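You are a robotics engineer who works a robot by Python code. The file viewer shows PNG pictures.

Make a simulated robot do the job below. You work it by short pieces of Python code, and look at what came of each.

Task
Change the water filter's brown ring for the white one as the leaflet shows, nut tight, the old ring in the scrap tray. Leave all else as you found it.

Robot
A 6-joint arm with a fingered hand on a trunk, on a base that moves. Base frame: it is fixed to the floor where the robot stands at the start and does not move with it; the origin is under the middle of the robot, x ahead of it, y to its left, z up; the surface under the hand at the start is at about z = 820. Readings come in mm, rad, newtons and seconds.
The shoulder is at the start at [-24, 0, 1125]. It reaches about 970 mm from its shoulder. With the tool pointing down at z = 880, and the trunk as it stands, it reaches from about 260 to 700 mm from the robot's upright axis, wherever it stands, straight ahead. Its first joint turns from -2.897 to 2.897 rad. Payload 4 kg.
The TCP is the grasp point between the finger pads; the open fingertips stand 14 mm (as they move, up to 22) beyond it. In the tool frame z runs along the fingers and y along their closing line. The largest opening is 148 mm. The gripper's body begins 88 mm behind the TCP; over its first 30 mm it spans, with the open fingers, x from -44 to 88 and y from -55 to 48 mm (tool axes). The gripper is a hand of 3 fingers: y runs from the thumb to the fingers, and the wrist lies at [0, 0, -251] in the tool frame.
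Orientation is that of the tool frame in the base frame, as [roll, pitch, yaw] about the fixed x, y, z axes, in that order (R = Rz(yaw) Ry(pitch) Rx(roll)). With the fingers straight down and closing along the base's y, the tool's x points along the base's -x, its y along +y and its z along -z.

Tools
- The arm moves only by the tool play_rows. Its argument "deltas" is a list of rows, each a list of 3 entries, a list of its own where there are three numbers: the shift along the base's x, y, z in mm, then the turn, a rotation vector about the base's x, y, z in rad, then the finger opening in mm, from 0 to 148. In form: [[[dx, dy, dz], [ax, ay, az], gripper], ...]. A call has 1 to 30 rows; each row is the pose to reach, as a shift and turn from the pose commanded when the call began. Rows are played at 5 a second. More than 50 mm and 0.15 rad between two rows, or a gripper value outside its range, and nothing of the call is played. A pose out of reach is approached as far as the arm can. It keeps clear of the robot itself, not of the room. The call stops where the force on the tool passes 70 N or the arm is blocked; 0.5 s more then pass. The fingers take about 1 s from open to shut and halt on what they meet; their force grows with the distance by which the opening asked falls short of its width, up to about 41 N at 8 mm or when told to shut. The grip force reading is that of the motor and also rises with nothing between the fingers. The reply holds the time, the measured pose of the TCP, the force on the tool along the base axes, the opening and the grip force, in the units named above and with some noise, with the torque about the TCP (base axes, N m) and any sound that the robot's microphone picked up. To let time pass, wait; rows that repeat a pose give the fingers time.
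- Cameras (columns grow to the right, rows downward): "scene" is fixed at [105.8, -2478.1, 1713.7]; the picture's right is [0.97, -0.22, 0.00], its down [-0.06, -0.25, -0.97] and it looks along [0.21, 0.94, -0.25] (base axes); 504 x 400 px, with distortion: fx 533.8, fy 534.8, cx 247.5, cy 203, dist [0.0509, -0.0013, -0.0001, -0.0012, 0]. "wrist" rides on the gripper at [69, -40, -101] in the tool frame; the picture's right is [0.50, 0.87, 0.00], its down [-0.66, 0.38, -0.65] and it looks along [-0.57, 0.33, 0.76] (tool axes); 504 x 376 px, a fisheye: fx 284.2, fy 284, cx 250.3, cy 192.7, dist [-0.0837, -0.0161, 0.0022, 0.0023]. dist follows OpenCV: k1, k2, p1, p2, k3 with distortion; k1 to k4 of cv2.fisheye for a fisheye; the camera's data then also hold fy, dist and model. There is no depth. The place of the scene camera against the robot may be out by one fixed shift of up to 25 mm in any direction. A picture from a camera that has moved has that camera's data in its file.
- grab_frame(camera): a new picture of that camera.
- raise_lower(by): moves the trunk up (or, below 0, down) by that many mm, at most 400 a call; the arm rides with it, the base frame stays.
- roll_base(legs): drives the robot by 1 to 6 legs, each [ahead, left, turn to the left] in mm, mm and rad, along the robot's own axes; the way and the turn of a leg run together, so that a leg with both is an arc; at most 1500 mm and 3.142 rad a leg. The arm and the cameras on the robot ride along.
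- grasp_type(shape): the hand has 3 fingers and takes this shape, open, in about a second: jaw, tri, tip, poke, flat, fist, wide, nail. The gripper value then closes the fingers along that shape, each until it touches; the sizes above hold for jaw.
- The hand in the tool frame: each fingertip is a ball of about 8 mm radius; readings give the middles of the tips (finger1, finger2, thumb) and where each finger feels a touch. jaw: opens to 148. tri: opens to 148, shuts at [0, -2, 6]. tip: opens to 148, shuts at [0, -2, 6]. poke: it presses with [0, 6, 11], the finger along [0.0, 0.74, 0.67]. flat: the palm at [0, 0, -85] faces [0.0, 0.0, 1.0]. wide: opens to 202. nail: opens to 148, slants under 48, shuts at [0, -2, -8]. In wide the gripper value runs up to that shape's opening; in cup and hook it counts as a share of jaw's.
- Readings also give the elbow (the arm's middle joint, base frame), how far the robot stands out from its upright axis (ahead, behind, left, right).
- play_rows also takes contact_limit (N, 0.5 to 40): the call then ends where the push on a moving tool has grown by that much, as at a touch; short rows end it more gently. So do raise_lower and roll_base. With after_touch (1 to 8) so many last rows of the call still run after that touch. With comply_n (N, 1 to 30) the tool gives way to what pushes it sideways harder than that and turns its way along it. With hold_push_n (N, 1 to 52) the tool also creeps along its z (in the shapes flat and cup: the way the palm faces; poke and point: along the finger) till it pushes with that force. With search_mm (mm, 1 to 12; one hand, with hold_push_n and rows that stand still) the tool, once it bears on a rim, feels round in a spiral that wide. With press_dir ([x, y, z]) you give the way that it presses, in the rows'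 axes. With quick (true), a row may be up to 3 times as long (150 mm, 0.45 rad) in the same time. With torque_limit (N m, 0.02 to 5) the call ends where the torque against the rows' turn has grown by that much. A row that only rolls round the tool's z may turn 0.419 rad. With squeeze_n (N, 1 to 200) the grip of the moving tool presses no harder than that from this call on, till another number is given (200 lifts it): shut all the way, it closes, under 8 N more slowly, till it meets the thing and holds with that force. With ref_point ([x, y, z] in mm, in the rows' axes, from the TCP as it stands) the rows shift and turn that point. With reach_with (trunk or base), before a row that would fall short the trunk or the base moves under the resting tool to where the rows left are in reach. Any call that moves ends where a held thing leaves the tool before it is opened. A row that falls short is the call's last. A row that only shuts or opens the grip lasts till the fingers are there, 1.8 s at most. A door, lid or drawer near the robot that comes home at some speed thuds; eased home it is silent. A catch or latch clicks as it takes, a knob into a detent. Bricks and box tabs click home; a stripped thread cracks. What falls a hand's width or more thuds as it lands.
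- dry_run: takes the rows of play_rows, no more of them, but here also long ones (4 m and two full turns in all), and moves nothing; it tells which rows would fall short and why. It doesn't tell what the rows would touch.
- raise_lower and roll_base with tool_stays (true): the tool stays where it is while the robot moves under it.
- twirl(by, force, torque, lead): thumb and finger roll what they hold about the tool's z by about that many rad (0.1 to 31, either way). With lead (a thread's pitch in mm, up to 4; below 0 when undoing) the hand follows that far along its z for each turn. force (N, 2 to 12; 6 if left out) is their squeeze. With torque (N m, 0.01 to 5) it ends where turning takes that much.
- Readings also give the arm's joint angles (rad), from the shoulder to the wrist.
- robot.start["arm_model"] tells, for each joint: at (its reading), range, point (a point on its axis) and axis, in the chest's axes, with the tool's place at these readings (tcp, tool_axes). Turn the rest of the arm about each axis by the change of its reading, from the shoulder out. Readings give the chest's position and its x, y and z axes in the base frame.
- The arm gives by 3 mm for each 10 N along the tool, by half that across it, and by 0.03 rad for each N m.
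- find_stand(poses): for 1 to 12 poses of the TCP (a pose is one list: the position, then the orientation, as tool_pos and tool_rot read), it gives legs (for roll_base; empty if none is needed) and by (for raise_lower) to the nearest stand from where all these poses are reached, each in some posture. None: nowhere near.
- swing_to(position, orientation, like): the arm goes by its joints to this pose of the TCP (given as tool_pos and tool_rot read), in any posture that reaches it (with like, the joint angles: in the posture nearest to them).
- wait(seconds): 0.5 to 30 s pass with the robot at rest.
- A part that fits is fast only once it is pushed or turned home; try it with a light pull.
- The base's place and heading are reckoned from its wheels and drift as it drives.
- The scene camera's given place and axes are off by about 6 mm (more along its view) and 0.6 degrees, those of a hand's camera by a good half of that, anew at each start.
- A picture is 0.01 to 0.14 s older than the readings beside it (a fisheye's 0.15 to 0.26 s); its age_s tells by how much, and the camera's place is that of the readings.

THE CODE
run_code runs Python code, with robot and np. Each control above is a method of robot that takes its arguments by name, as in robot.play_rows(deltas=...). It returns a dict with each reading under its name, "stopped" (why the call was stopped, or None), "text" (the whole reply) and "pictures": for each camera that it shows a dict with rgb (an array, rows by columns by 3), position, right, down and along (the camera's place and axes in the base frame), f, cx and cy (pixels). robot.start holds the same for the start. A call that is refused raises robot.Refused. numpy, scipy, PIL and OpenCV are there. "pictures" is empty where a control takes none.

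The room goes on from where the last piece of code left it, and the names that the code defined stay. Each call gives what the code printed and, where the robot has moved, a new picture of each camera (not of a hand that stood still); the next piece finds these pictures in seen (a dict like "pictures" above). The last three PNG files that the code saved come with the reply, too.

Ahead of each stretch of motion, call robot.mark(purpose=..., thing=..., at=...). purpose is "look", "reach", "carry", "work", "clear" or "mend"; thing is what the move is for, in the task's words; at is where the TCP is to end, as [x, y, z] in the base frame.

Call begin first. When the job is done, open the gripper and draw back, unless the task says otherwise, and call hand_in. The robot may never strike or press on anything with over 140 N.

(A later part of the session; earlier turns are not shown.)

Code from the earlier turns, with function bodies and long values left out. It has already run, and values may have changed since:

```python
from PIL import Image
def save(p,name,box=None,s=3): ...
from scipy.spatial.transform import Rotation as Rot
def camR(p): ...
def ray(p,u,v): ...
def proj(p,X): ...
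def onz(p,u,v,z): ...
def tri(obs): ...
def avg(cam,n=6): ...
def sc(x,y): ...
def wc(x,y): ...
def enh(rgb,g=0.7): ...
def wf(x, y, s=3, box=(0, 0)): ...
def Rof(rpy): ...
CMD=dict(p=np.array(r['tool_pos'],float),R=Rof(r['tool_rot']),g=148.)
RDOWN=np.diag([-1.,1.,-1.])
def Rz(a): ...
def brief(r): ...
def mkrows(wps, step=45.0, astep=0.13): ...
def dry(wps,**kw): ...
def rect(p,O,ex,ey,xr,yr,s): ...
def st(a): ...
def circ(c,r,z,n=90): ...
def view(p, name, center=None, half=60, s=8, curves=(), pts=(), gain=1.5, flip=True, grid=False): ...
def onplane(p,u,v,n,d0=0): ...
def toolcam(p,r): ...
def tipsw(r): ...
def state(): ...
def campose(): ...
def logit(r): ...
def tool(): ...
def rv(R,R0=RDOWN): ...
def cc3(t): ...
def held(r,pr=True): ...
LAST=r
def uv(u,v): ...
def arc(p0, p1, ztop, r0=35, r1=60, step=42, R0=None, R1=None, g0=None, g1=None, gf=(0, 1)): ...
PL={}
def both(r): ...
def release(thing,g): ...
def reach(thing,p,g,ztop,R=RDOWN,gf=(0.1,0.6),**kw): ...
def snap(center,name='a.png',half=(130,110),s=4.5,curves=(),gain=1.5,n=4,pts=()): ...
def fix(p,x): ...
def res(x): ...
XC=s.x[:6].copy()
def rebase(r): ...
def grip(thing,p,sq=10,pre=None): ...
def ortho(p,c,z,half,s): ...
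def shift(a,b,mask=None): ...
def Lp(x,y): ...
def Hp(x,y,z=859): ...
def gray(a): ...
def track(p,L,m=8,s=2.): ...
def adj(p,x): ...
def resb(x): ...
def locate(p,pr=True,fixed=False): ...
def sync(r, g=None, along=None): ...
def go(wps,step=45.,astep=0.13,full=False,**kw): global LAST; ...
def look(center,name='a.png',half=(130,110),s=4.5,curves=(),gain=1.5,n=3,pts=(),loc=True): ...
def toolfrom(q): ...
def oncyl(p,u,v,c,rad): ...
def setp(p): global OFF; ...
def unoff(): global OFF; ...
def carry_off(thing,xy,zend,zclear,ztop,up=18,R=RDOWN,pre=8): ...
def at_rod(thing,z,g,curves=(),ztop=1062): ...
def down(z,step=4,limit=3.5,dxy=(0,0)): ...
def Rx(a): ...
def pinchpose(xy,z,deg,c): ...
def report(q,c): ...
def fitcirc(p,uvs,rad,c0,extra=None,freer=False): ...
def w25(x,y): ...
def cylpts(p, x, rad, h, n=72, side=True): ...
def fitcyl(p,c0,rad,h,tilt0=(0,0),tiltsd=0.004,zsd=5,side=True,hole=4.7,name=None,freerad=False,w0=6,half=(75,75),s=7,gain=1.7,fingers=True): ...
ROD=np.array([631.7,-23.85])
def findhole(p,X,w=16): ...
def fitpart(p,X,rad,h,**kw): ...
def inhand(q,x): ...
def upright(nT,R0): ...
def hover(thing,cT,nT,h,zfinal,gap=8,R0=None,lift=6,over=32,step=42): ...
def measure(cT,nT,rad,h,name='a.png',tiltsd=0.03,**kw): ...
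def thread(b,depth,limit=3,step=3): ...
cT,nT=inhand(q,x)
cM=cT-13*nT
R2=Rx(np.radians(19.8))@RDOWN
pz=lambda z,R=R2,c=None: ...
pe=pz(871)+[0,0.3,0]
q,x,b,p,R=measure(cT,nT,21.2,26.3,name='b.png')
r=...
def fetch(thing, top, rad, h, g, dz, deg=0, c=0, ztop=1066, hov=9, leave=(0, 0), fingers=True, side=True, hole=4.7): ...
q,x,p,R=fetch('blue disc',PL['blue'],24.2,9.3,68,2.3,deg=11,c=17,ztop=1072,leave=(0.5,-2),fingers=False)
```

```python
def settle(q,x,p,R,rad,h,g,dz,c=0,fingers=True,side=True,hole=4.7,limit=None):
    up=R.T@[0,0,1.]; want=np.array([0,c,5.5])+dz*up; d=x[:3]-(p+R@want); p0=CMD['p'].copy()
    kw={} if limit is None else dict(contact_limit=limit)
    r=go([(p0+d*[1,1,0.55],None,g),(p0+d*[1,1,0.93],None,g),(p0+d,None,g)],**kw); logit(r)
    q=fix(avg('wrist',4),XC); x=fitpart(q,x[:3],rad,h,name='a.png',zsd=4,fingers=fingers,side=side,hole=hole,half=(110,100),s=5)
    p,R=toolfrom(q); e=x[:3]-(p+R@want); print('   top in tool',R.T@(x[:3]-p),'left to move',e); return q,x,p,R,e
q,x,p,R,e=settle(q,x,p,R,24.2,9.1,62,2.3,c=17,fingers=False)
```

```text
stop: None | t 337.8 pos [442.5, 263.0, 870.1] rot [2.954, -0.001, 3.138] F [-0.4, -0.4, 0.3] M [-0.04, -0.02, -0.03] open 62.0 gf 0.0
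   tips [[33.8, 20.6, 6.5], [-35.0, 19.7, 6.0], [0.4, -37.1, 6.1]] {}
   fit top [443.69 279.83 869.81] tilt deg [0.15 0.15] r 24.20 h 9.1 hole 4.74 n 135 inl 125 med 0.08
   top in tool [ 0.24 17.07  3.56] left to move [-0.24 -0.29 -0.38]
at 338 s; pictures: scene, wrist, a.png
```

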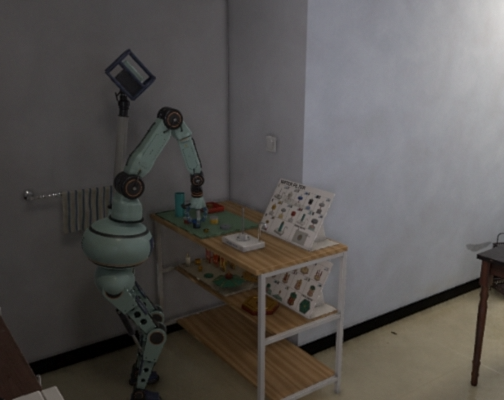

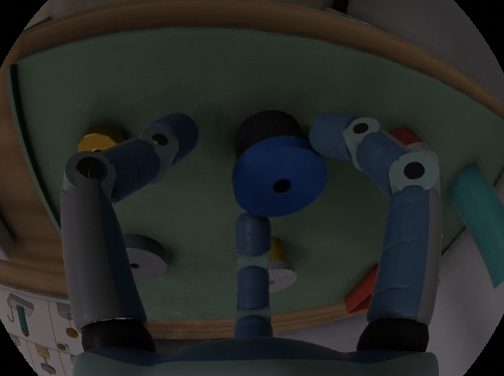

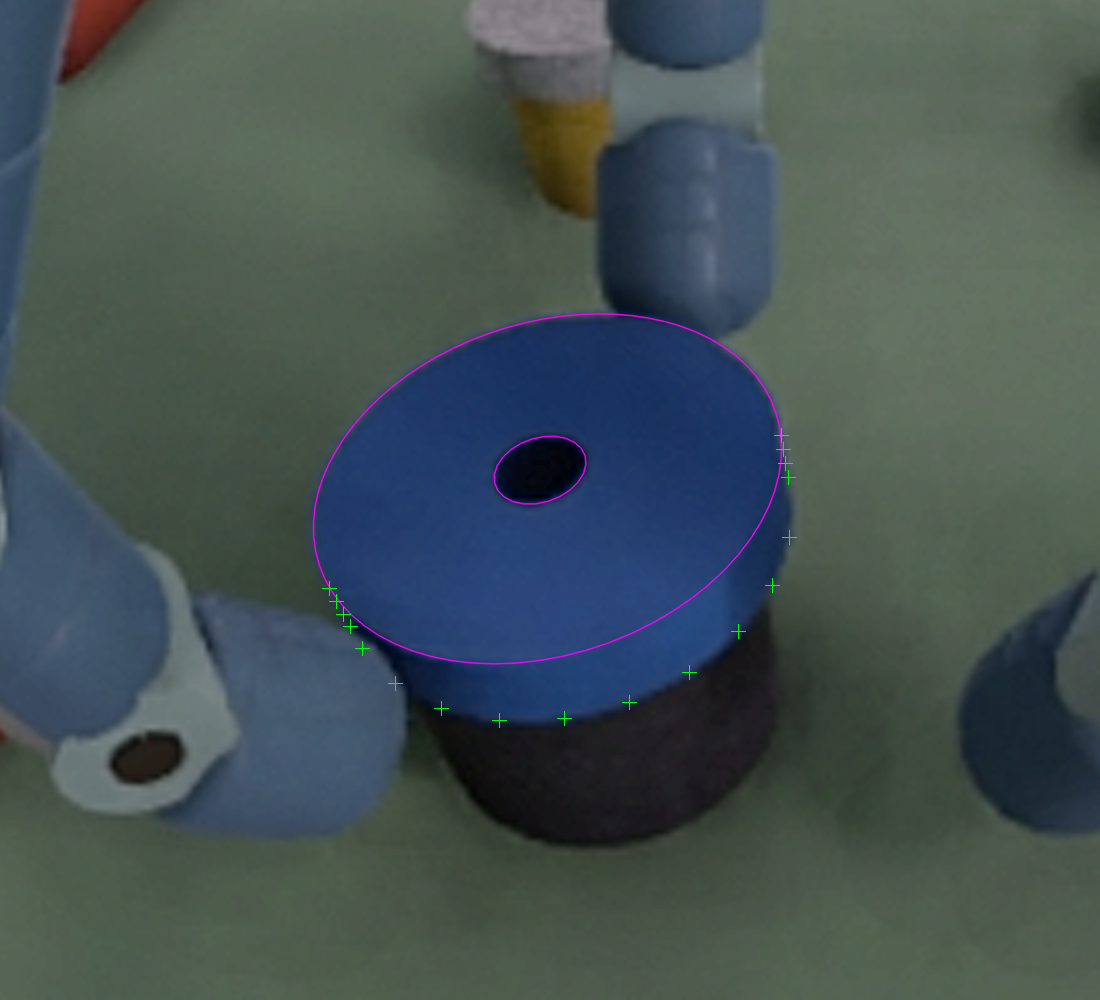

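```python
p0=CMD['p'].copy()
r=go([(p0+e*[0,0,1]+[0,0,-0.2],None,56),(None,None,48),(p0+[0,0.6,-0.6],None,24),(None,None,0)],squeeze_n=12); logit(r)
def inhandfit(x,rad,h,fingers=True,side=True,hole=4.7):
    q=fix(avg('wrist',4),XC); x=fitpart(q,x[:3],rad,h,name='a.png',zsd=3,tiltsd=0.05,fingers=fingers,side=side,hole=hole,half=(110,100),s=5)
    cT,nT=inhand(q,x); print('   in hand',cT,'lean',np.degrees(np.arctan2(nT[1],-nT[2])).round(1),np.degrees(np.arctan2(nT[0],-nT[2])).round(1))
    if LAST.get('touch'): print('   touches below top',[None if t is None else round(float((cT-np.array(t))@nT),1) for t in LAST['touch']])
    return cT,nT
cT,nT=inhandfit(x,24.2,9.1,fingers=False)
```

```text
stop: None | t 340.0 pos [444.7, 263.9, 870.3] rot [2.954, -0.001, 3.138] F [0.8, -0.5, 1.0] M [0.04, -0.02, -0.05] open 42.9 gf 12.1
   tips [[27.9, 12.8, 4.7], [-28.7, 11.5, 4.7], [-0.4, -21.4, 2.6]] {'touch': [[23.1, 10.1, 5.0], [-23.3, 10.1, 5.2], [0.6, -15.2, 3.9]]}
   fit top [444.72 272.45 870.44] tilt deg [-0.12  0.51] r 24.20 h 9.1 hole 4.79 n 115 inl 107 med 0.08
   in hand [0.25 9.57 0.67] lean 11.0 -0.5
   touches below top [4.3, 4.2, 7.9]
at 340 s; pictures: scene, wrist, a.png
```

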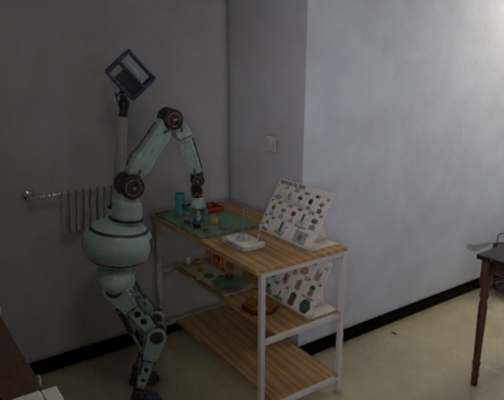

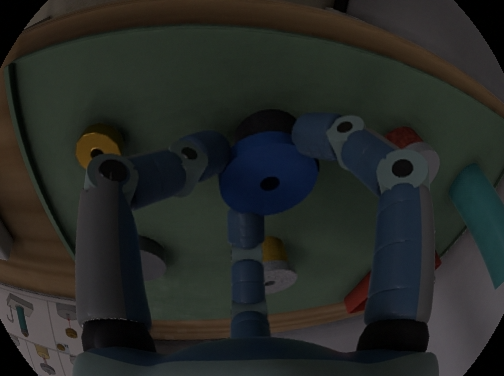

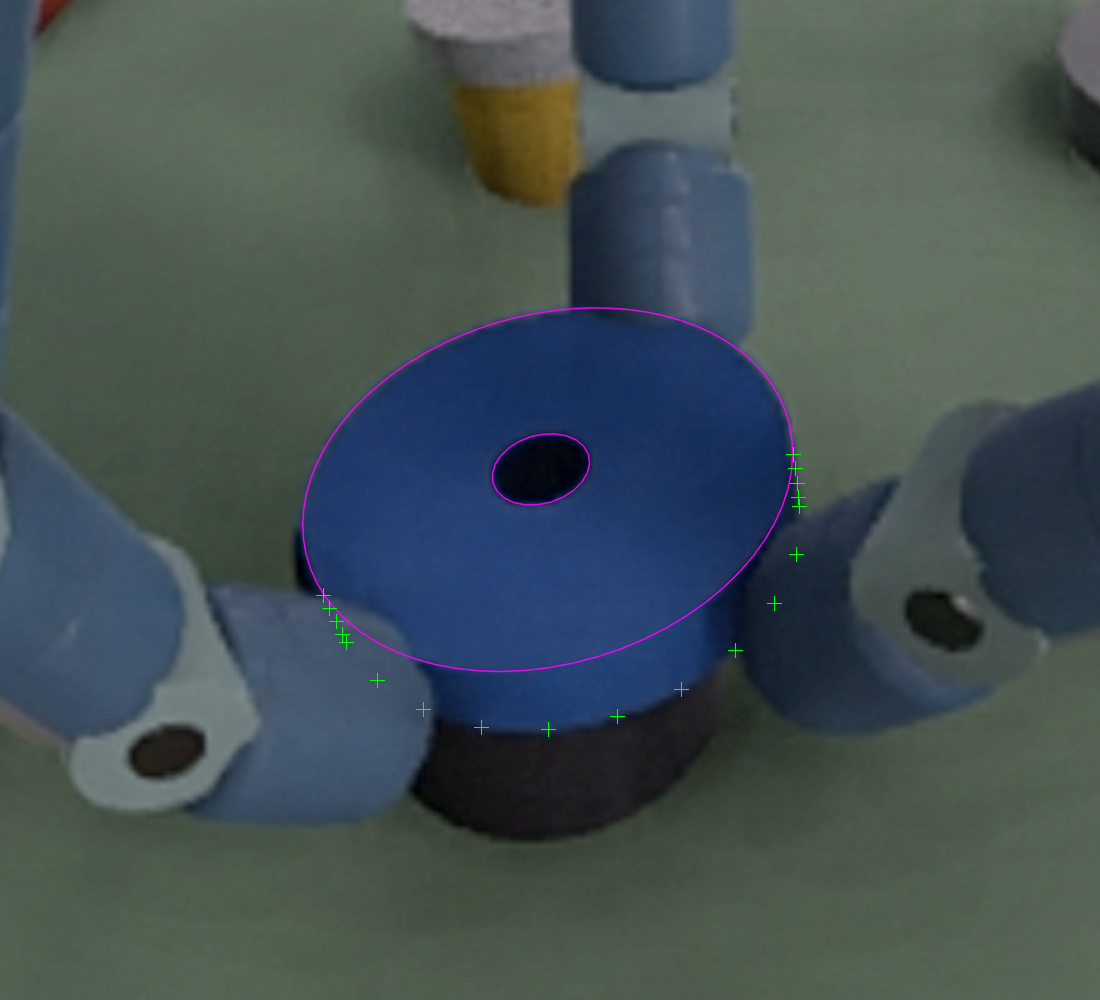

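```python
r=hover('blue disc',cT,nT,9.1,885,gap=8,over=40)
q,x,b,p,R=measure(cT,nT,24.2,9.1,fingers=False)
```

```text
stop: None | t 344.0 pos [630.4, -32.3, 1026.0] rot [2.954, 0.009, -3.141] F [-0.7, -0.4, -0.1] M [-0.02, 0.0, 0.01] open 42.8 gf 12.3
   tips [[27.9, 12.8, 4.7], [-28.7, 11.5, 4.7], [-0.4, -21.4, 2.6]] {'touch': [[22.8, 11.2, 5.2], [-24.0, 10.7, 5.1], [0.2, -14.8, 4.5]]}
   locate: n 11 corr [-0.74  0.31 -0.87  0.28  1.22 -1.26] rms 0.18 age 0.184
   fit top [ 630.33  -24.13 1028.19] tilt deg [ 0.09 -0.19] r 24.20 h 9.2 hole 4.77 n 120 inl 111 med 0.12
   tool [ 630.59  -33.62 1026.96] reading [630.4, -32.3, 1026.0] cmd [ 631.96  -33.38 1027.24] 
   bottom centre [ 630.36  -24.12 1019.09] off rod [-1.34 -0.27] gap 7.8 in hand [0.26 9.56 0.55] moved [ 0.   -0.02 -0.11]
at 344 s; pictures: scene, wrist, a.png
```

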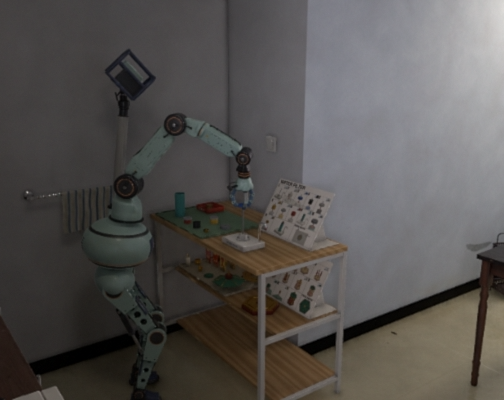

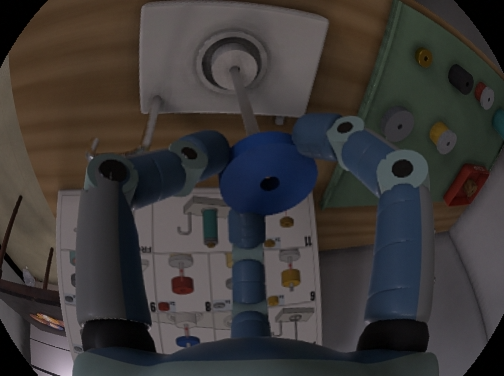

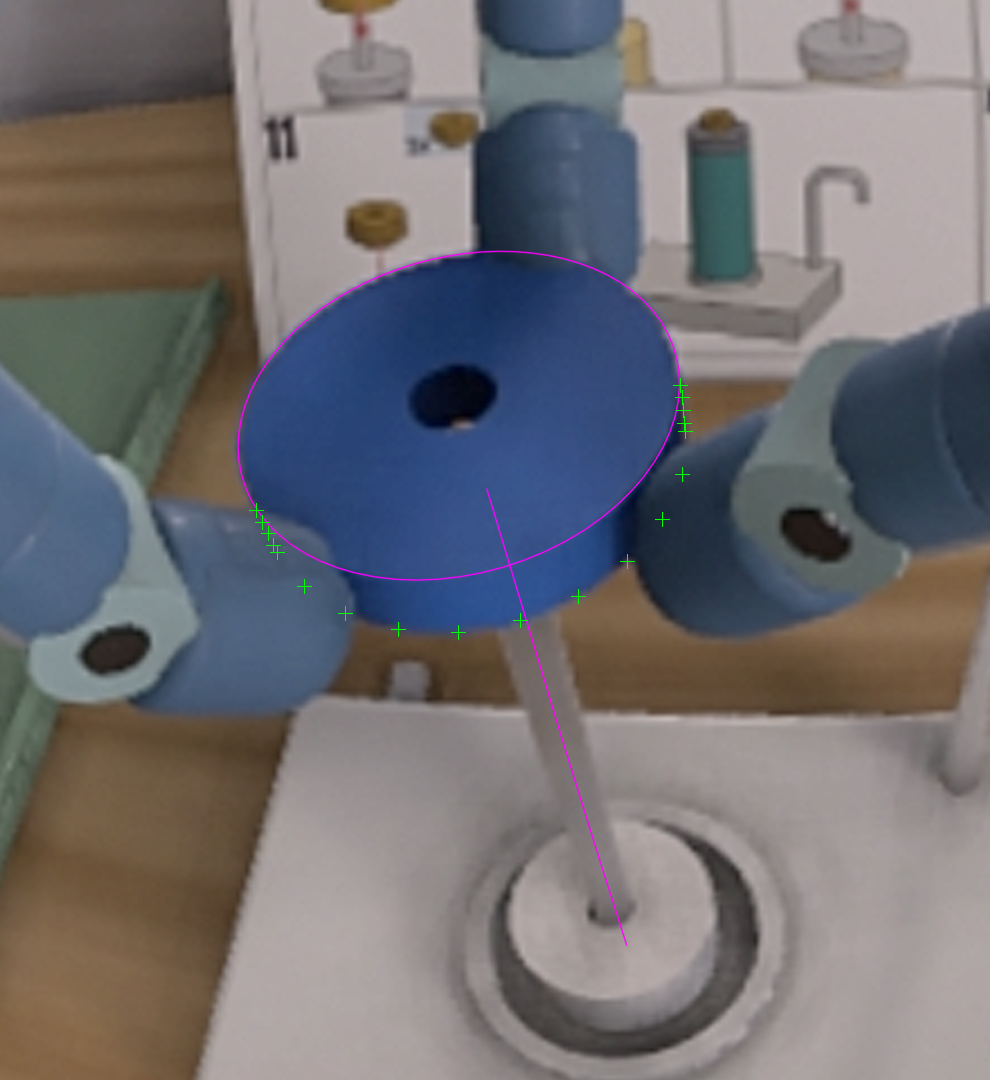

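```python
cT,nT=inhand(q,x)
r=thread(b,16)
q,x,b,p,R=measure(cT,nT,24.2,9.1,fingers=False,hole=None)
```

```text
stop: stopped in row 6: the force on the tool changed by as much as was asked; the commanded pose now lies on the row's line, as far along as the tool got | t 345.7 pos [633.7, -33.3, 1016.7] rot [2.954, 0.009, -3.141] F [-0.2, 0.7, -0.3] M [0.02, 0.0, -0.03] open 42.8 gf 11.9
   tips [[27.9, 12.8, 4.7], [-28.7, 11.5, 4.7], [-0.4, -21.4, 2.6]] {'touch': [[22.6, 10.7, 4.7], [-23.2, 11.1, 4.3], [0.1, -14.2, 3.9]]}
   locate: n 13 corr [ 0.15 -0.38 -0.7  -0.51 -0.83 -0.99] rms 0.09 age 0.186
   fit top [ 632.72  -23.86 1018.37] tilt deg [ 0.3  -0.29] r 24.20 h 9.2 hole 4.70 n 99 inl 89 med 0.11
   tool [ 633.13  -33.3  1017.06] reading [633.7, -33.3, 1016.7] cmd [ 633.31  -33.11 1016.7 ] 
   bottom centre [ 632.76  -23.82 1009.27] off rod [1.06 0.03] gap -2.0 in hand [0.42 9.52 0.46] moved [ 0.16 -0.04 -0.09]
at 346 s; pictures: scene, wrist, a.png
```

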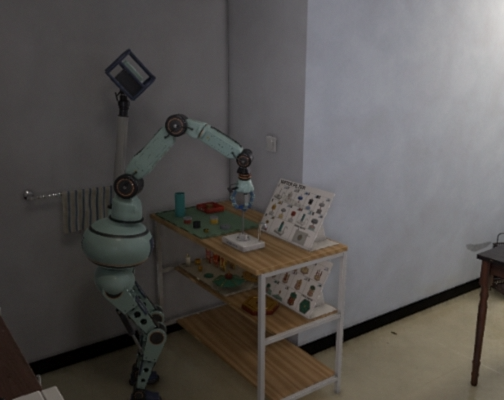

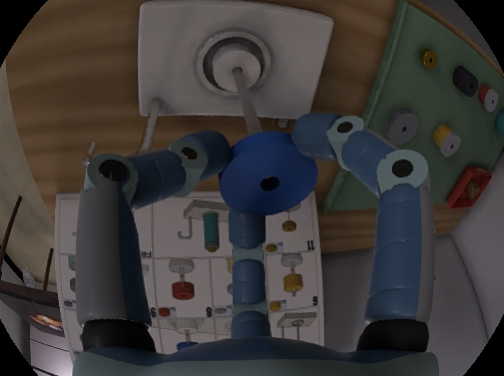

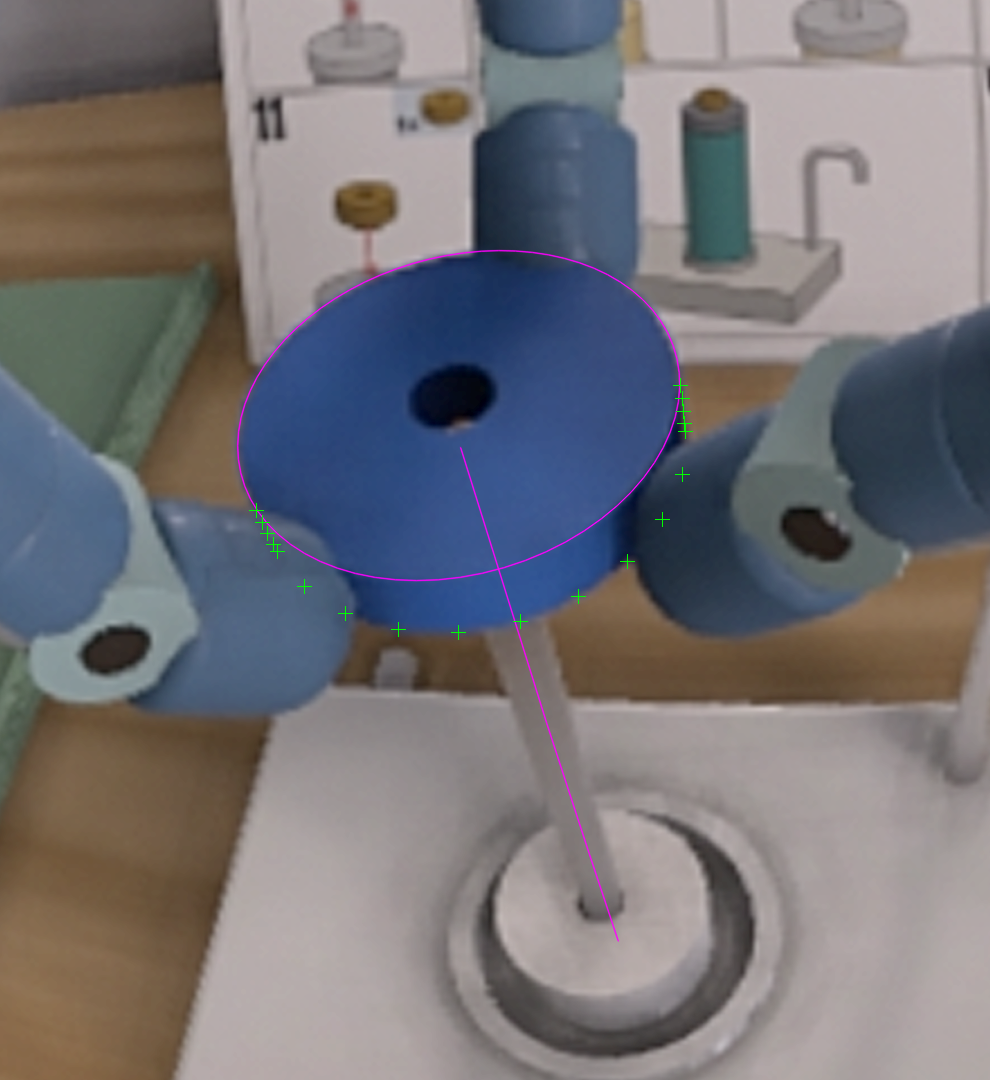

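```python
p0=CMD['p'].copy()
r=go([(p0+[-1.1,0,-0.3],None,None),(p0+[-1.1,0,-5],None,None,2.5),(p0+[-1.1,0,-15],None,None,5)],contact_limit=4); logit(r)
q,x,b,p,R=measure(cT,nT,24.2,9.1,fingers=False,hole=None)
```

```text
stop: None | t 347.1 pos [631.7, -33.1, 1003.7] rot [2.954, 0.008, 3.141] F [-0.6, 0.5, -0.7] M [0.0, 0.03, 0.0] open 42.8 gf 12.2
   tips [[27.9, 12.8, 4.7], [-28.7, 11.5, 4.7], [-0.4, -21.4, 2.6]] {'touch': [[22.6, 10.6, 5.0], [-23.3, 11.3, 4.5], [-0.4, -15.7, 4.1]]}
   locate: n 15 corr [-0.23  0.2   0.5  -0.48 -1.27 -1.55] rms 0.21 age 0.185
   fit top [ 631.75  -23.12 1004.18] tilt deg [ 0.33 -0.42] r 24.20 h 9.1 hole 4.70 n 97 inl 89 med 0.13
   tool [ 632.14  -32.56 1002.91] reading [631.7, -33.1, 1003.7] cmd [ 632.21  -33.11 1001.7 ] 
   bottom centre [631.82 -23.07 995.08] off rod [0.12 0.78] gap -16.2 in hand [0.38 9.51 0.51] moved [ 0.12 -0.05 -0.04]
at 347 s; pictures: scene, wrist, a.png
```

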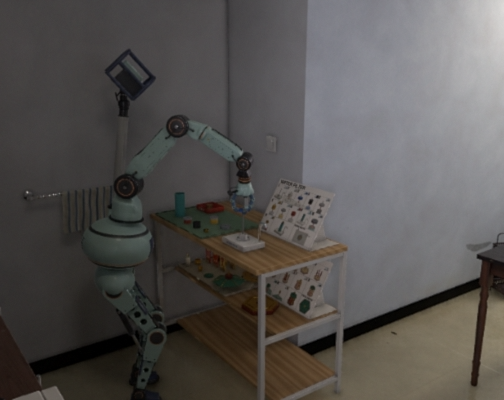

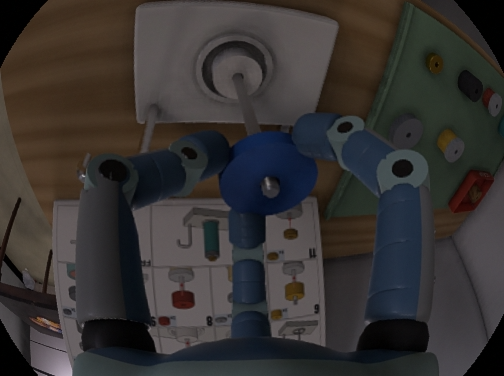

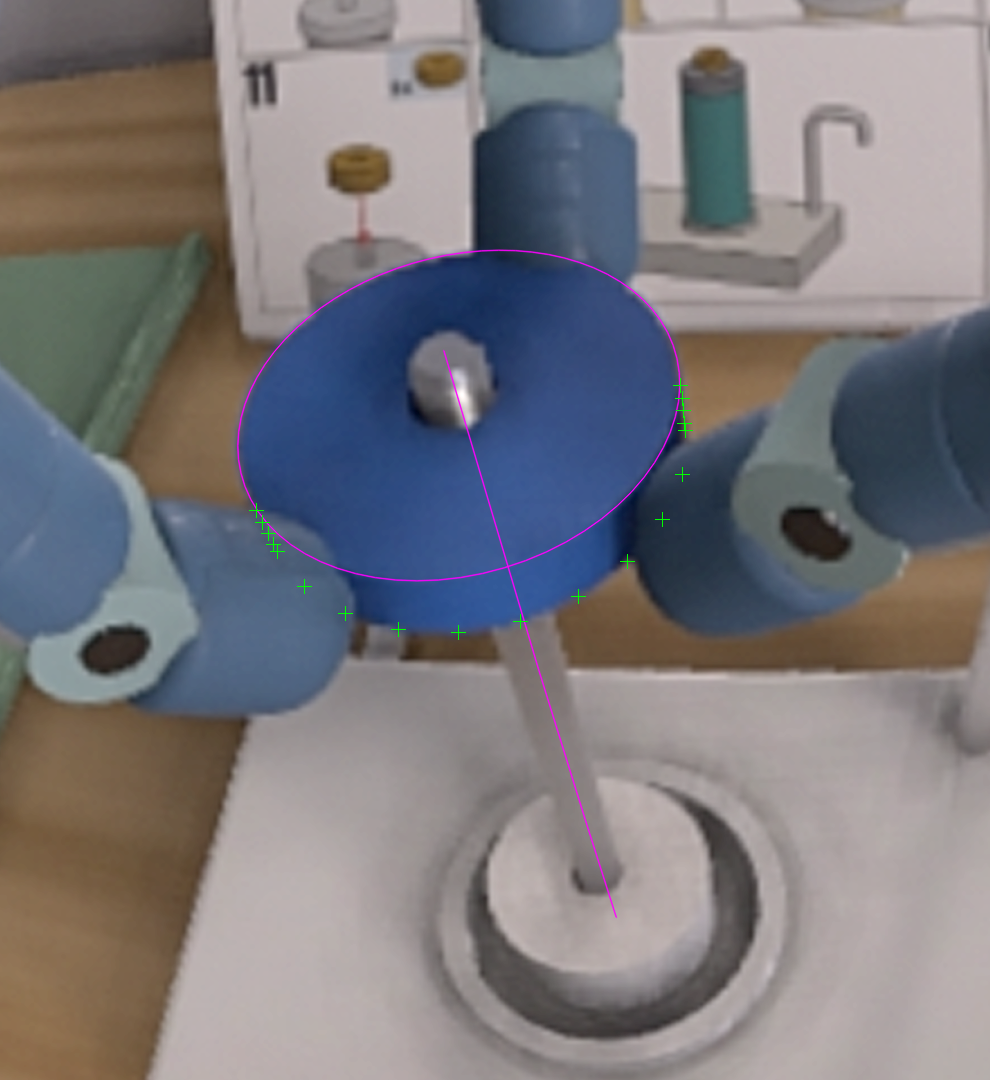

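```python
setp([p[0],p[1]-0.3,CMD['p'][2]+1])
cM=np.array([0.3,11.5,5.0]); R2=Rx(np.radians(21.8))@RDOWN
r=go([(pz(988,Rx(np.radians(12))@RDOWN,np.array([0.3,9.5,5.0])),Rx(np.radians(12))@RDOWN,None,12),(pz(933,R2),R2,None,10),(pz(929,R2),R2,None)],squeeze_n=6); logit(r)
q,f=look(CMD['p']+[0,12,0],half=(150,140),s=4); p,R=report(q,0)
```

```text
stop: stopped in row 6: the held thing left the tool; the commanded pose is now the measured one | t 348.5 pos [630.9, -35.0, 963.4] rot [2.852, 0.004, 3.14] F [-0.2, 0.5, 0.4] M [0.01, 0.02, 0.0] open 42.8 gf 6.3
   tips [[28.7, 12.2, 5.6], [-27.9, 13.5, 6.1], [-0.8, -22.3, 3.6]] {'touch': [[23.0, 10.6, 5.1], [-24.3, 11.4, 5.0], None]}
   locate: n 12 corr [-0.37  1.1  -1.99 -2.47 -1.68 -1.1 ] rms 0.1 age 0.204
vision [631.61 -34.16 962.81] [-6.99 -4.34 -2.76] readings [631.33 -34.98 964.13] cmd [632.   -35.23 963.41]
rod top in tool [ -0.27  23.66 -43.57] | at palm edge [ -0.49  38.3  -93.  ] | at tips [-0.05  9.13  5.5 ]
tips [[603.0, -20.8, 960.8], [659.6, -19.6, 960.9], [632.4, -54.5, 953.0]]
at 349 s; pictures: scene, wrist, a.png
```

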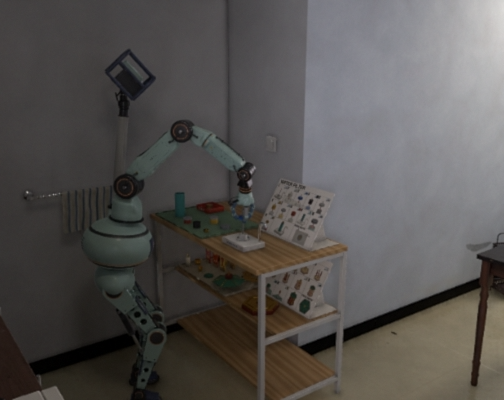

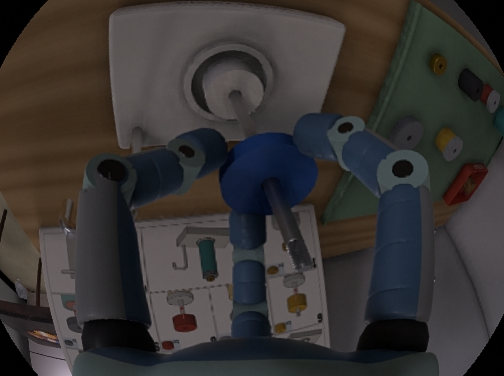

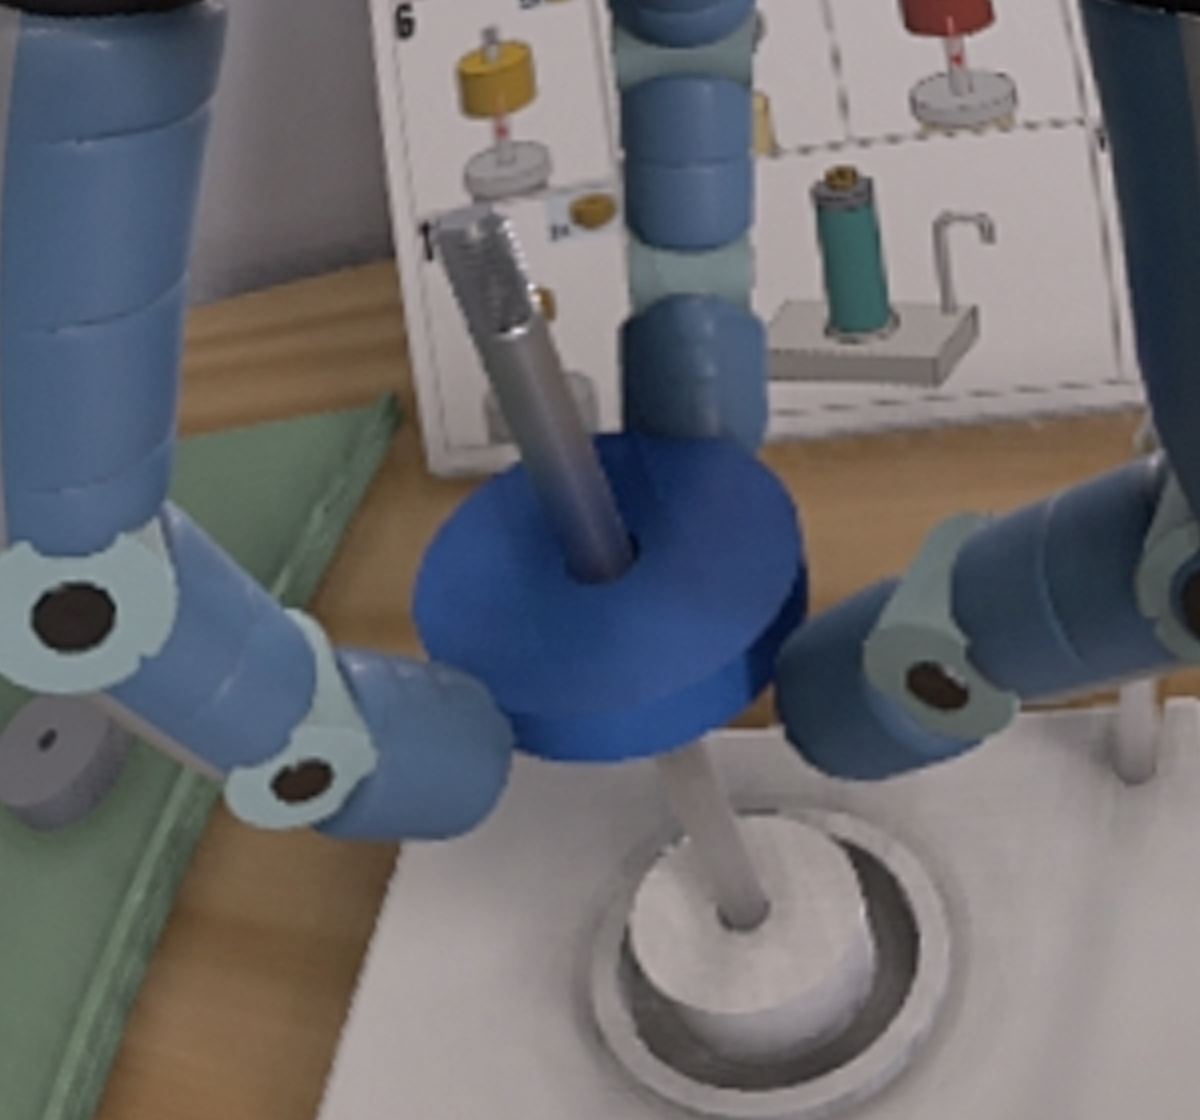

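```python
print(cM)
print(LAST['text'])
q=locate(avg('wrist',4)); p,R=report(q,0)
view(q,'a.png',(252,188),(250,186),2.2,gain=1.5)
s=robot.grab_frame(camera='scene')['pictures']['scene']
Image.fromarray(s['rgb']).resize((1008,800),Image.BICUBIC).save('b.png')
```

```text
[ 0.3 11.5  5. ]
time_s: 348.5
tool_pos: [630.9, -35.0, 963.4]
tool_rot: [2.852, 0.004, 3.14]
ft_force: [-0.2, 0.5, 0.4]
moment: [0.01, 0.02, 0.0]
opening: 42.8
gripper_force: 6.3
shape: tip
fingertips: [[28.7, 12.2, 5.6], [-27.9, 13.5, 6.1], [-0.8, -22.3, 3.6]]
touch: [[23.0, 10.6, 5.1], [-24.3, 11.4, 5.0], -]
joint angles: [0.351, 0.574, 0.0, 1.536, 0.37, 1.038, -2.14]
elbow: [355.2, 5.4, 1386.0]
joints allow a turn about the tool's z of: [5.061, -0.873]
trunk travel left (down, up): [-275.0, 42.0]
robot x, y, heading: [127.1, 89.5, -0.01]
stands out: [574.0, 278.0, 330.0, 260.0]
chest position: [69.4, 88.0, 1127.9]
chest axes: [[0.9912, -0.0084, -0.1322], [0.0085, 1.0, 0.0], [0.1322, -0.0011, 0.9912]]
stopped in row 6: the held thing left the tool; the commanded pose is now the measured one
   locate: n 12 corr [-0.37  1.1  -1.99 -2.48 -1.68 -1.09] rms 0.1 age 0.204
vision [631.61 -34.16 962.81] [-7.   -4.35 -2.75] readings [631.33 -34.98 964.13] cmd [632.   -35.23 963.41]
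rod top in tool [ -0.27  23.66 -43.57] | at palm edge [ -0.5  38.3 -93. ] | at tips [-0.05  9.13  5.5 ]
tips [[603.0, -20.8, 960.8], [659.6, -19.6, 960.9], [632.4, -54.5, 953.0]]
at 349 s; pictures: a.png, b.png
```

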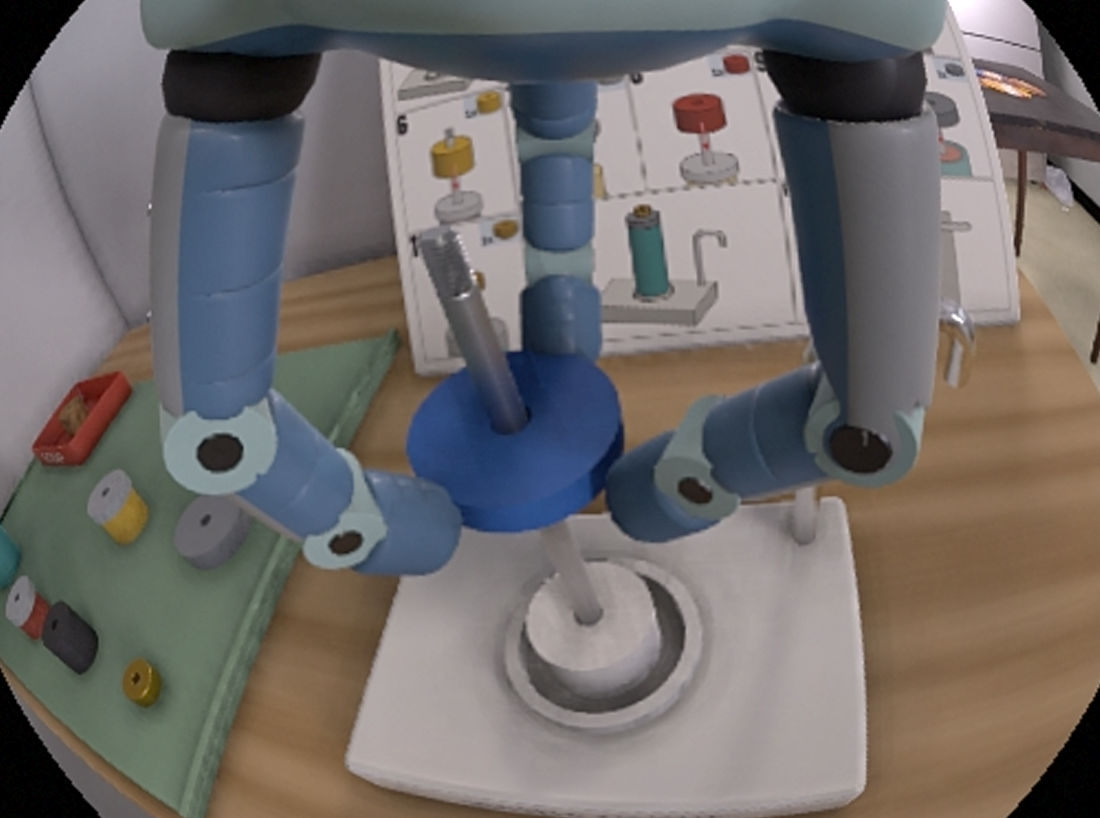

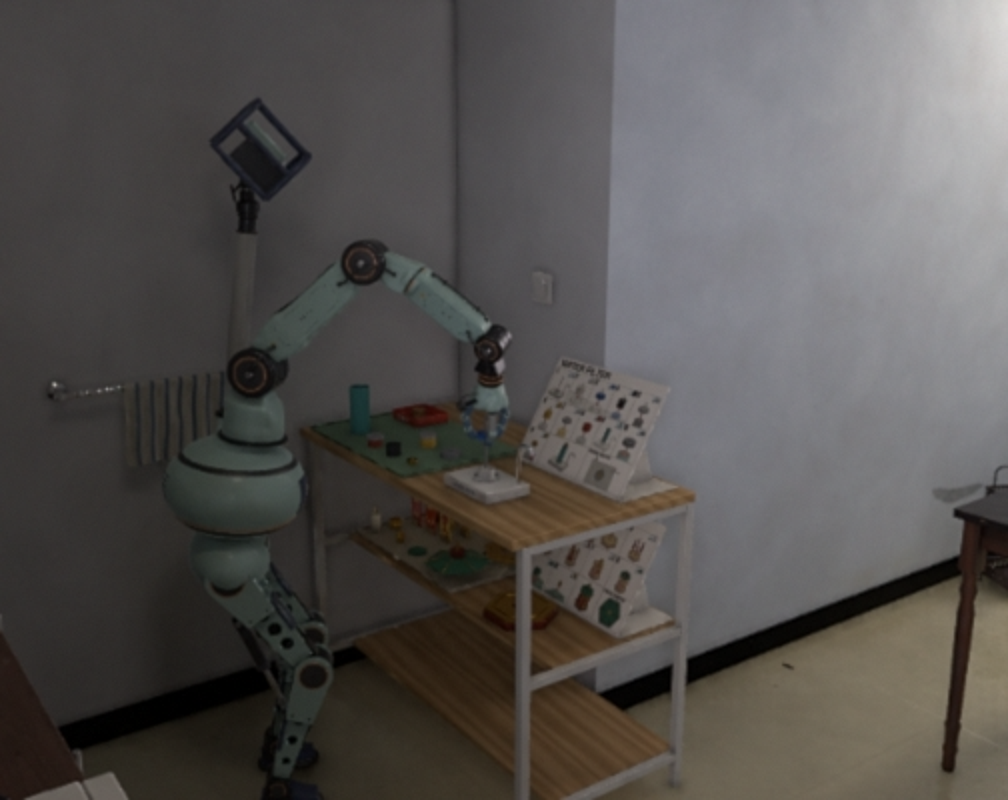

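```python
OFF=np.zeros(3)
CMD['p']=np.array([631.2,-34.7,963.3]); CMD['R']=Rot.from_matrix([Rof(LAST['tool_rot']),R]).mean().as_matrix(); CMD['g']=0.
cM=np.array([0.1,9.5,5.5]); R2=Rx(np.radians(23))@RDOWN
print(np.degrees(Rot.from_matrix(CMD['R']@RDOWN.T).as_rotvec()), CMD['p']+CMD['R']@cM)
robot.mark(purpose="carry",thing="blue disc",at=[float(v) for v in pz(881,R2)])
w=[]
for z,d in ((956,17.5),(950,19),(944,20.5),(938,22),(932,23),(928,23)):
    Rr=Rx(np.radians(d))@RDOWN; w.append((pz(z,Rr),Rr,0,8))
r=go(w,contact_limit=4); logit(r)
print(r['touch'],r['fingertips'])
q=locate(avg('wrist',4)); p,R=report(q,0)
view(q,'a.png',(252,188),(250,186),2.2,gain=1.5)
```

```text
[16.55 -0.26 -0.09] [631.13 -24.03 960.73]
stop: stopped in row 3: the held thing left the tool; the commanded pose is now the measured one | t 349.9 pos [631.0, -34.2, 953.7] rot [2.814, -0.002, -3.141] F [0.5, -0.4, 0.1] M [0.03, -0.04, 0.0] open 44.1 gf 6.0
   tips [[29.2, 12.3, 6.5], [-29.0, 12.8, 5.0], [-0.2, -23.7, 5.0]] {'touch': [[22.9, 10.7, 4.5], [-23.7, 11.6, 5.3], None]}
[[22.9, 10.7, 4.5], [-23.7, 11.6, 5.3], None] [[29.2, 12.3, 6.5], [-29.0, 12.8, 5.0], [-0.2, -23.7, 5.0]]
   locate: n 11 corr [ 1.48  1.59 -1.06 -2.03  0.98 -0.91] rms 0.2 age 0.176
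vision [631.8  -33.42 953.79] [-5.58 -0.7  -0.48] readings [630.67 -34.48 954.39] cmd [631.8  -34.61 953.7 ]
rod top in tool [  0.07  27.49 -51.42] | at palm edge [  0.04  41.55 -93.  ] | at tips [0.11 8.24 5.5 ]
tips [[602.6, -19.7, 951.5], [660.8, -19.7, 953.2], [632.0, -54.3, 941.5]]
at 351 s; pictures: scene, wrist, a.png
```

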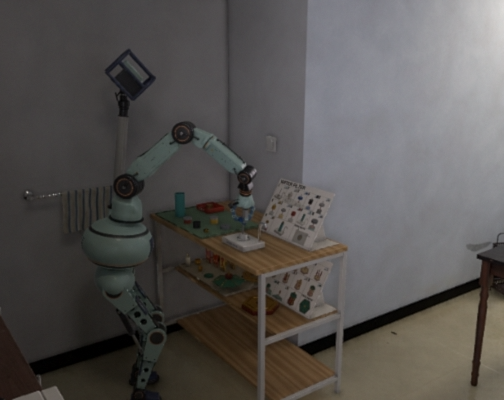

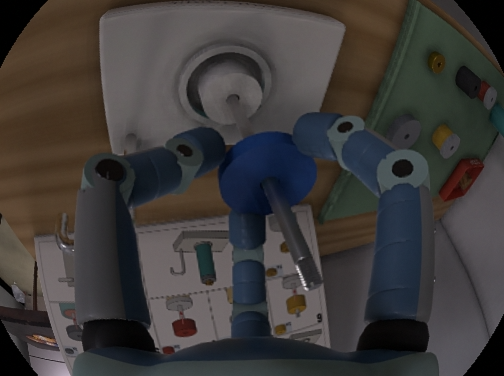

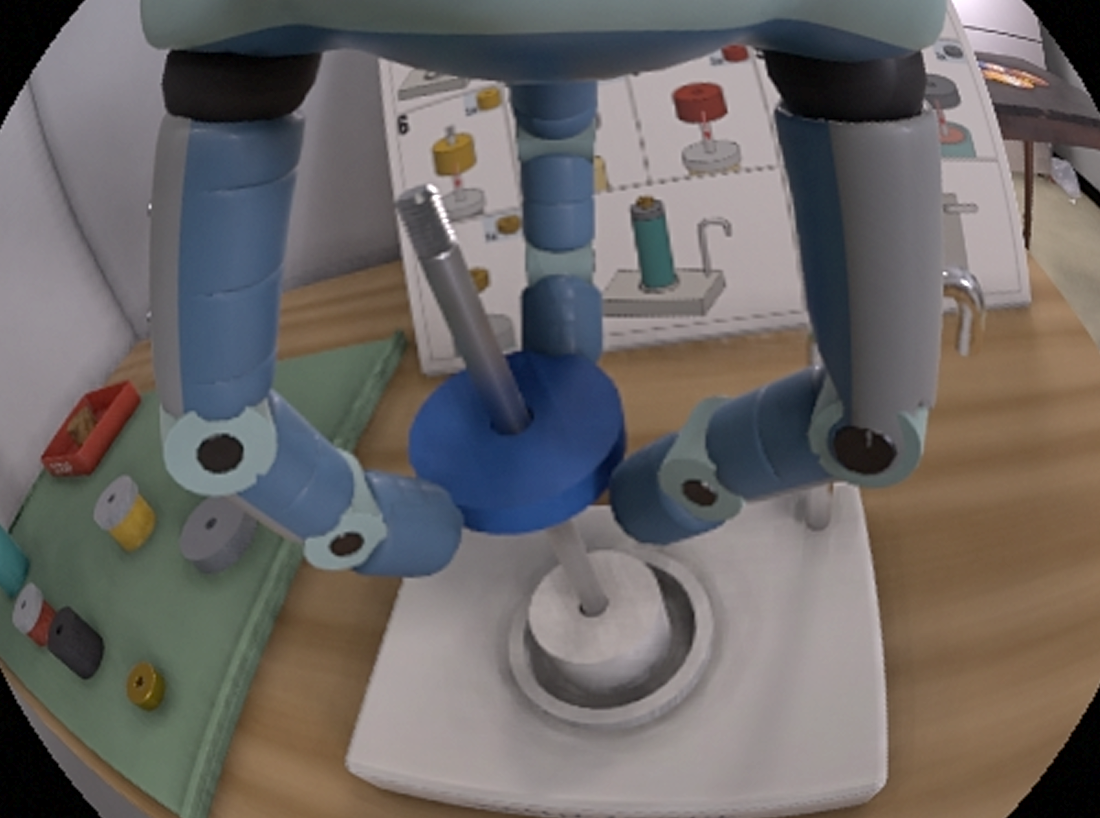

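```python
CMD['p']=np.array([631.0,-34.3,954.0]); CMD['R']=Rot.from_matrix([Rof(LAST['tool_rot']),R]).mean().as_matrix(); CMD['g']=0.
cM=np.array([0.1,11.3,5.5]); R2=Rx(np.radians(22.6))@RDOWN
print(np.degrees(Rot.from_matrix(CMD['R']@RDOWN.T).as_rotvec()), CMD['p']+CMD['R']@cM)
robot.mark(purpose="carry",thing="blue disc",at=[float(v) for v in pz(881,R2)])
w=[]
for z,d in ((947,19.4),(942,20.6),(937,21.8),(932,22.6),(928,22.6)):
    Rr=Rx(np.radians(d))@RDOWN; w.append((pz(z,Rr),Rr,0,8))
r=go(w,contact_limit=4); logit(r)
q=locate(avg('wrist',4)); p,R=report(q,0)
view(q,'a.png',(252,188),(250,186),2.2,gain=1.5)
```

```text
[18.72  0.04 -0.  ] [630.9  -21.83 952.42]
stop: None | t 353.1 pos [631.2, -35.3, 929.6] rot [2.749, 0.0, 3.141] F [-0.3, 2.6, 1.7] M [0.01, 0.04, 0.01] open 44.1 gf 5.7
   tips [[27.8, 12.8, 5.5], [-28.7, 13.9, 6.1], [-0.2, -23.7, 5.0]] {'touch': [[22.5, 12.0, 4.5], [-23.7, 12.1, 4.3], None]}
   locate: n 8 corr [ 0.82  1.75 -1.69 -0.07  1.31  0.34] rms 0.19 age 0.178
vision [632.38 -34.98 929.07] [-3.04 -1.33 -1.79] readings [631.45 -36.03 930.23] cmd [631.8  -36.4  928.74]
rod top in tool [  0.59  41.66 -71.77] | at palm edge [  0.56  50.42 -93.  ] | at tips [0.7  9.77 5.5 ]
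tips [[604.6, -21.0, 928.8], [661.1, -19.9, 928.8], [632.6, -55.0, 915.4]]
at 355 s; pictures: scene, wrist, a.png
```

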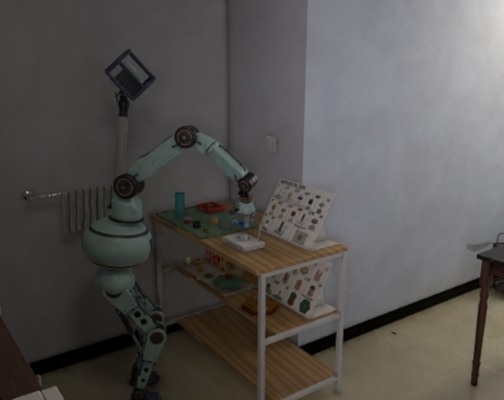

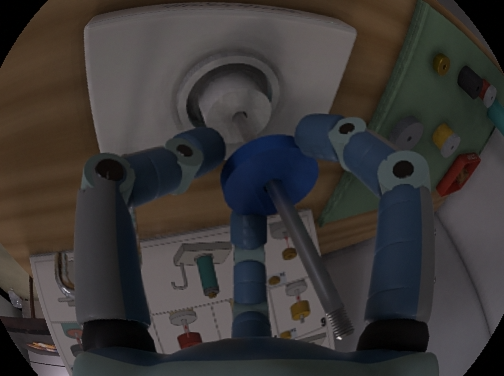

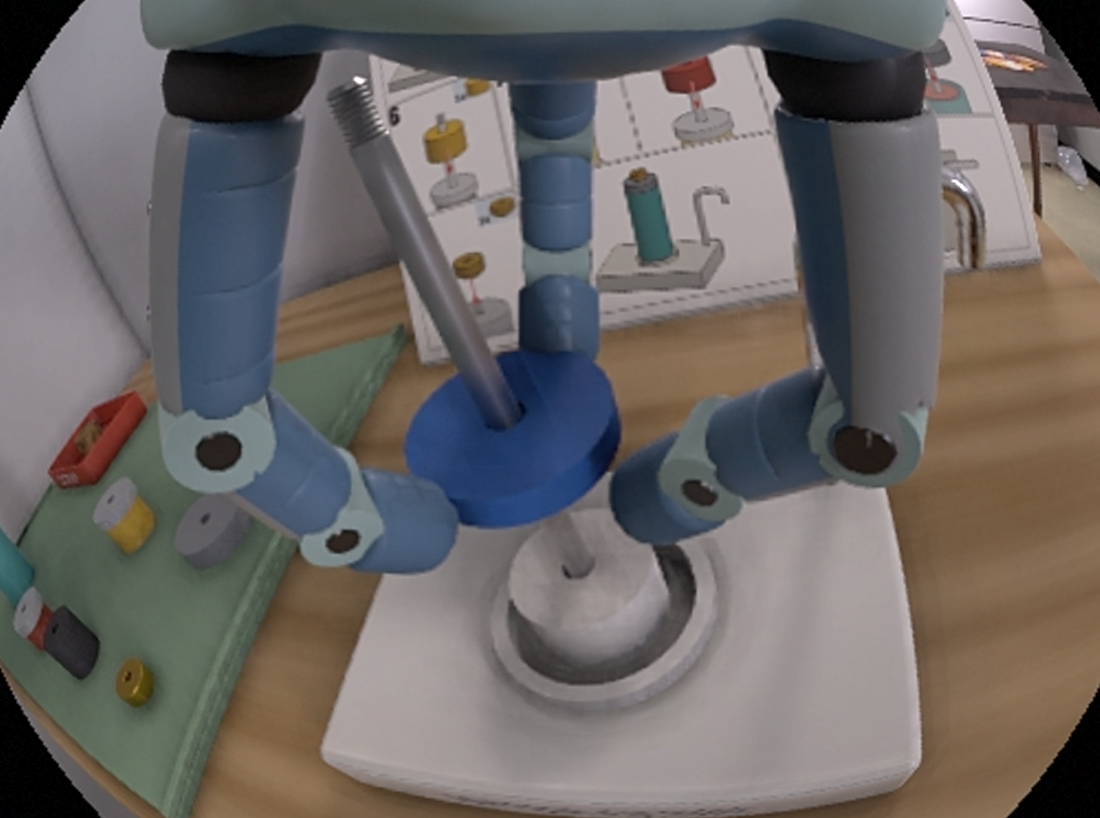

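```python
cM=np.array([0.3,10.6,5.5]); R2=Rx(np.radians(23.1))@RDOWN
robot.mark(purpose="carry",thing="blue disc",at=[float(v) for v in pz(880,R2)])
r=go([(pz(922,R2),R2,0,6),(pz(888,R2),R2,0,6),(pz(879,R2),R2,0,2.5)],contact_limit=4); logit(r)
q=locate(avg('wrist',4)); p,R=report(q,0)
view(q,'a.png',(252,188),(250,186),2.2,gain=1.5)
```

```text
stop: stopped in row 11: the force on the tool changed by as much as was asked; the commanded pose now lies on the row's line, as far along as the tool got | t 358.0 pos [630.9, -34.8, 880.5] rot [2.742, 0.003, 3.14] F [-0.3, 0.9, 2.7] M [0.02, 0.02, 0.02] open 44.1 gf 5.9
   tips [[29.1, 13.4, 5.8], [-29.7, 12.8, 5.9], [-0.2, -23.7, 5.0]] {'touch': [[22.7, 12.2, 4.3], [-21.6, 12.6, 4.5], None]}
   locate: n 6 corr [ 0.54  0.58 -1.92  0.06 -0.64 -0.97] rms 0.38 age 0.204
vision [632.15 -34.49 880.2 ] [-3.98 -4.1  -0.93] readings [631.19 -34.9  881.28] cmd [632.   -35.76 880.5 ]
rod top in tool [  -0.07   60.76 -116.66] | at palm edge [  0.03  50.78 -93.  ] | at tips [0.47 9.23 5.5 ]
tips [[603.1, -19.9, 879.9], [661.9, -20.4, 879.9], [632.4, -54.4, 866.4]]
at 360 s; pictures: scene, wrist, a.png
```

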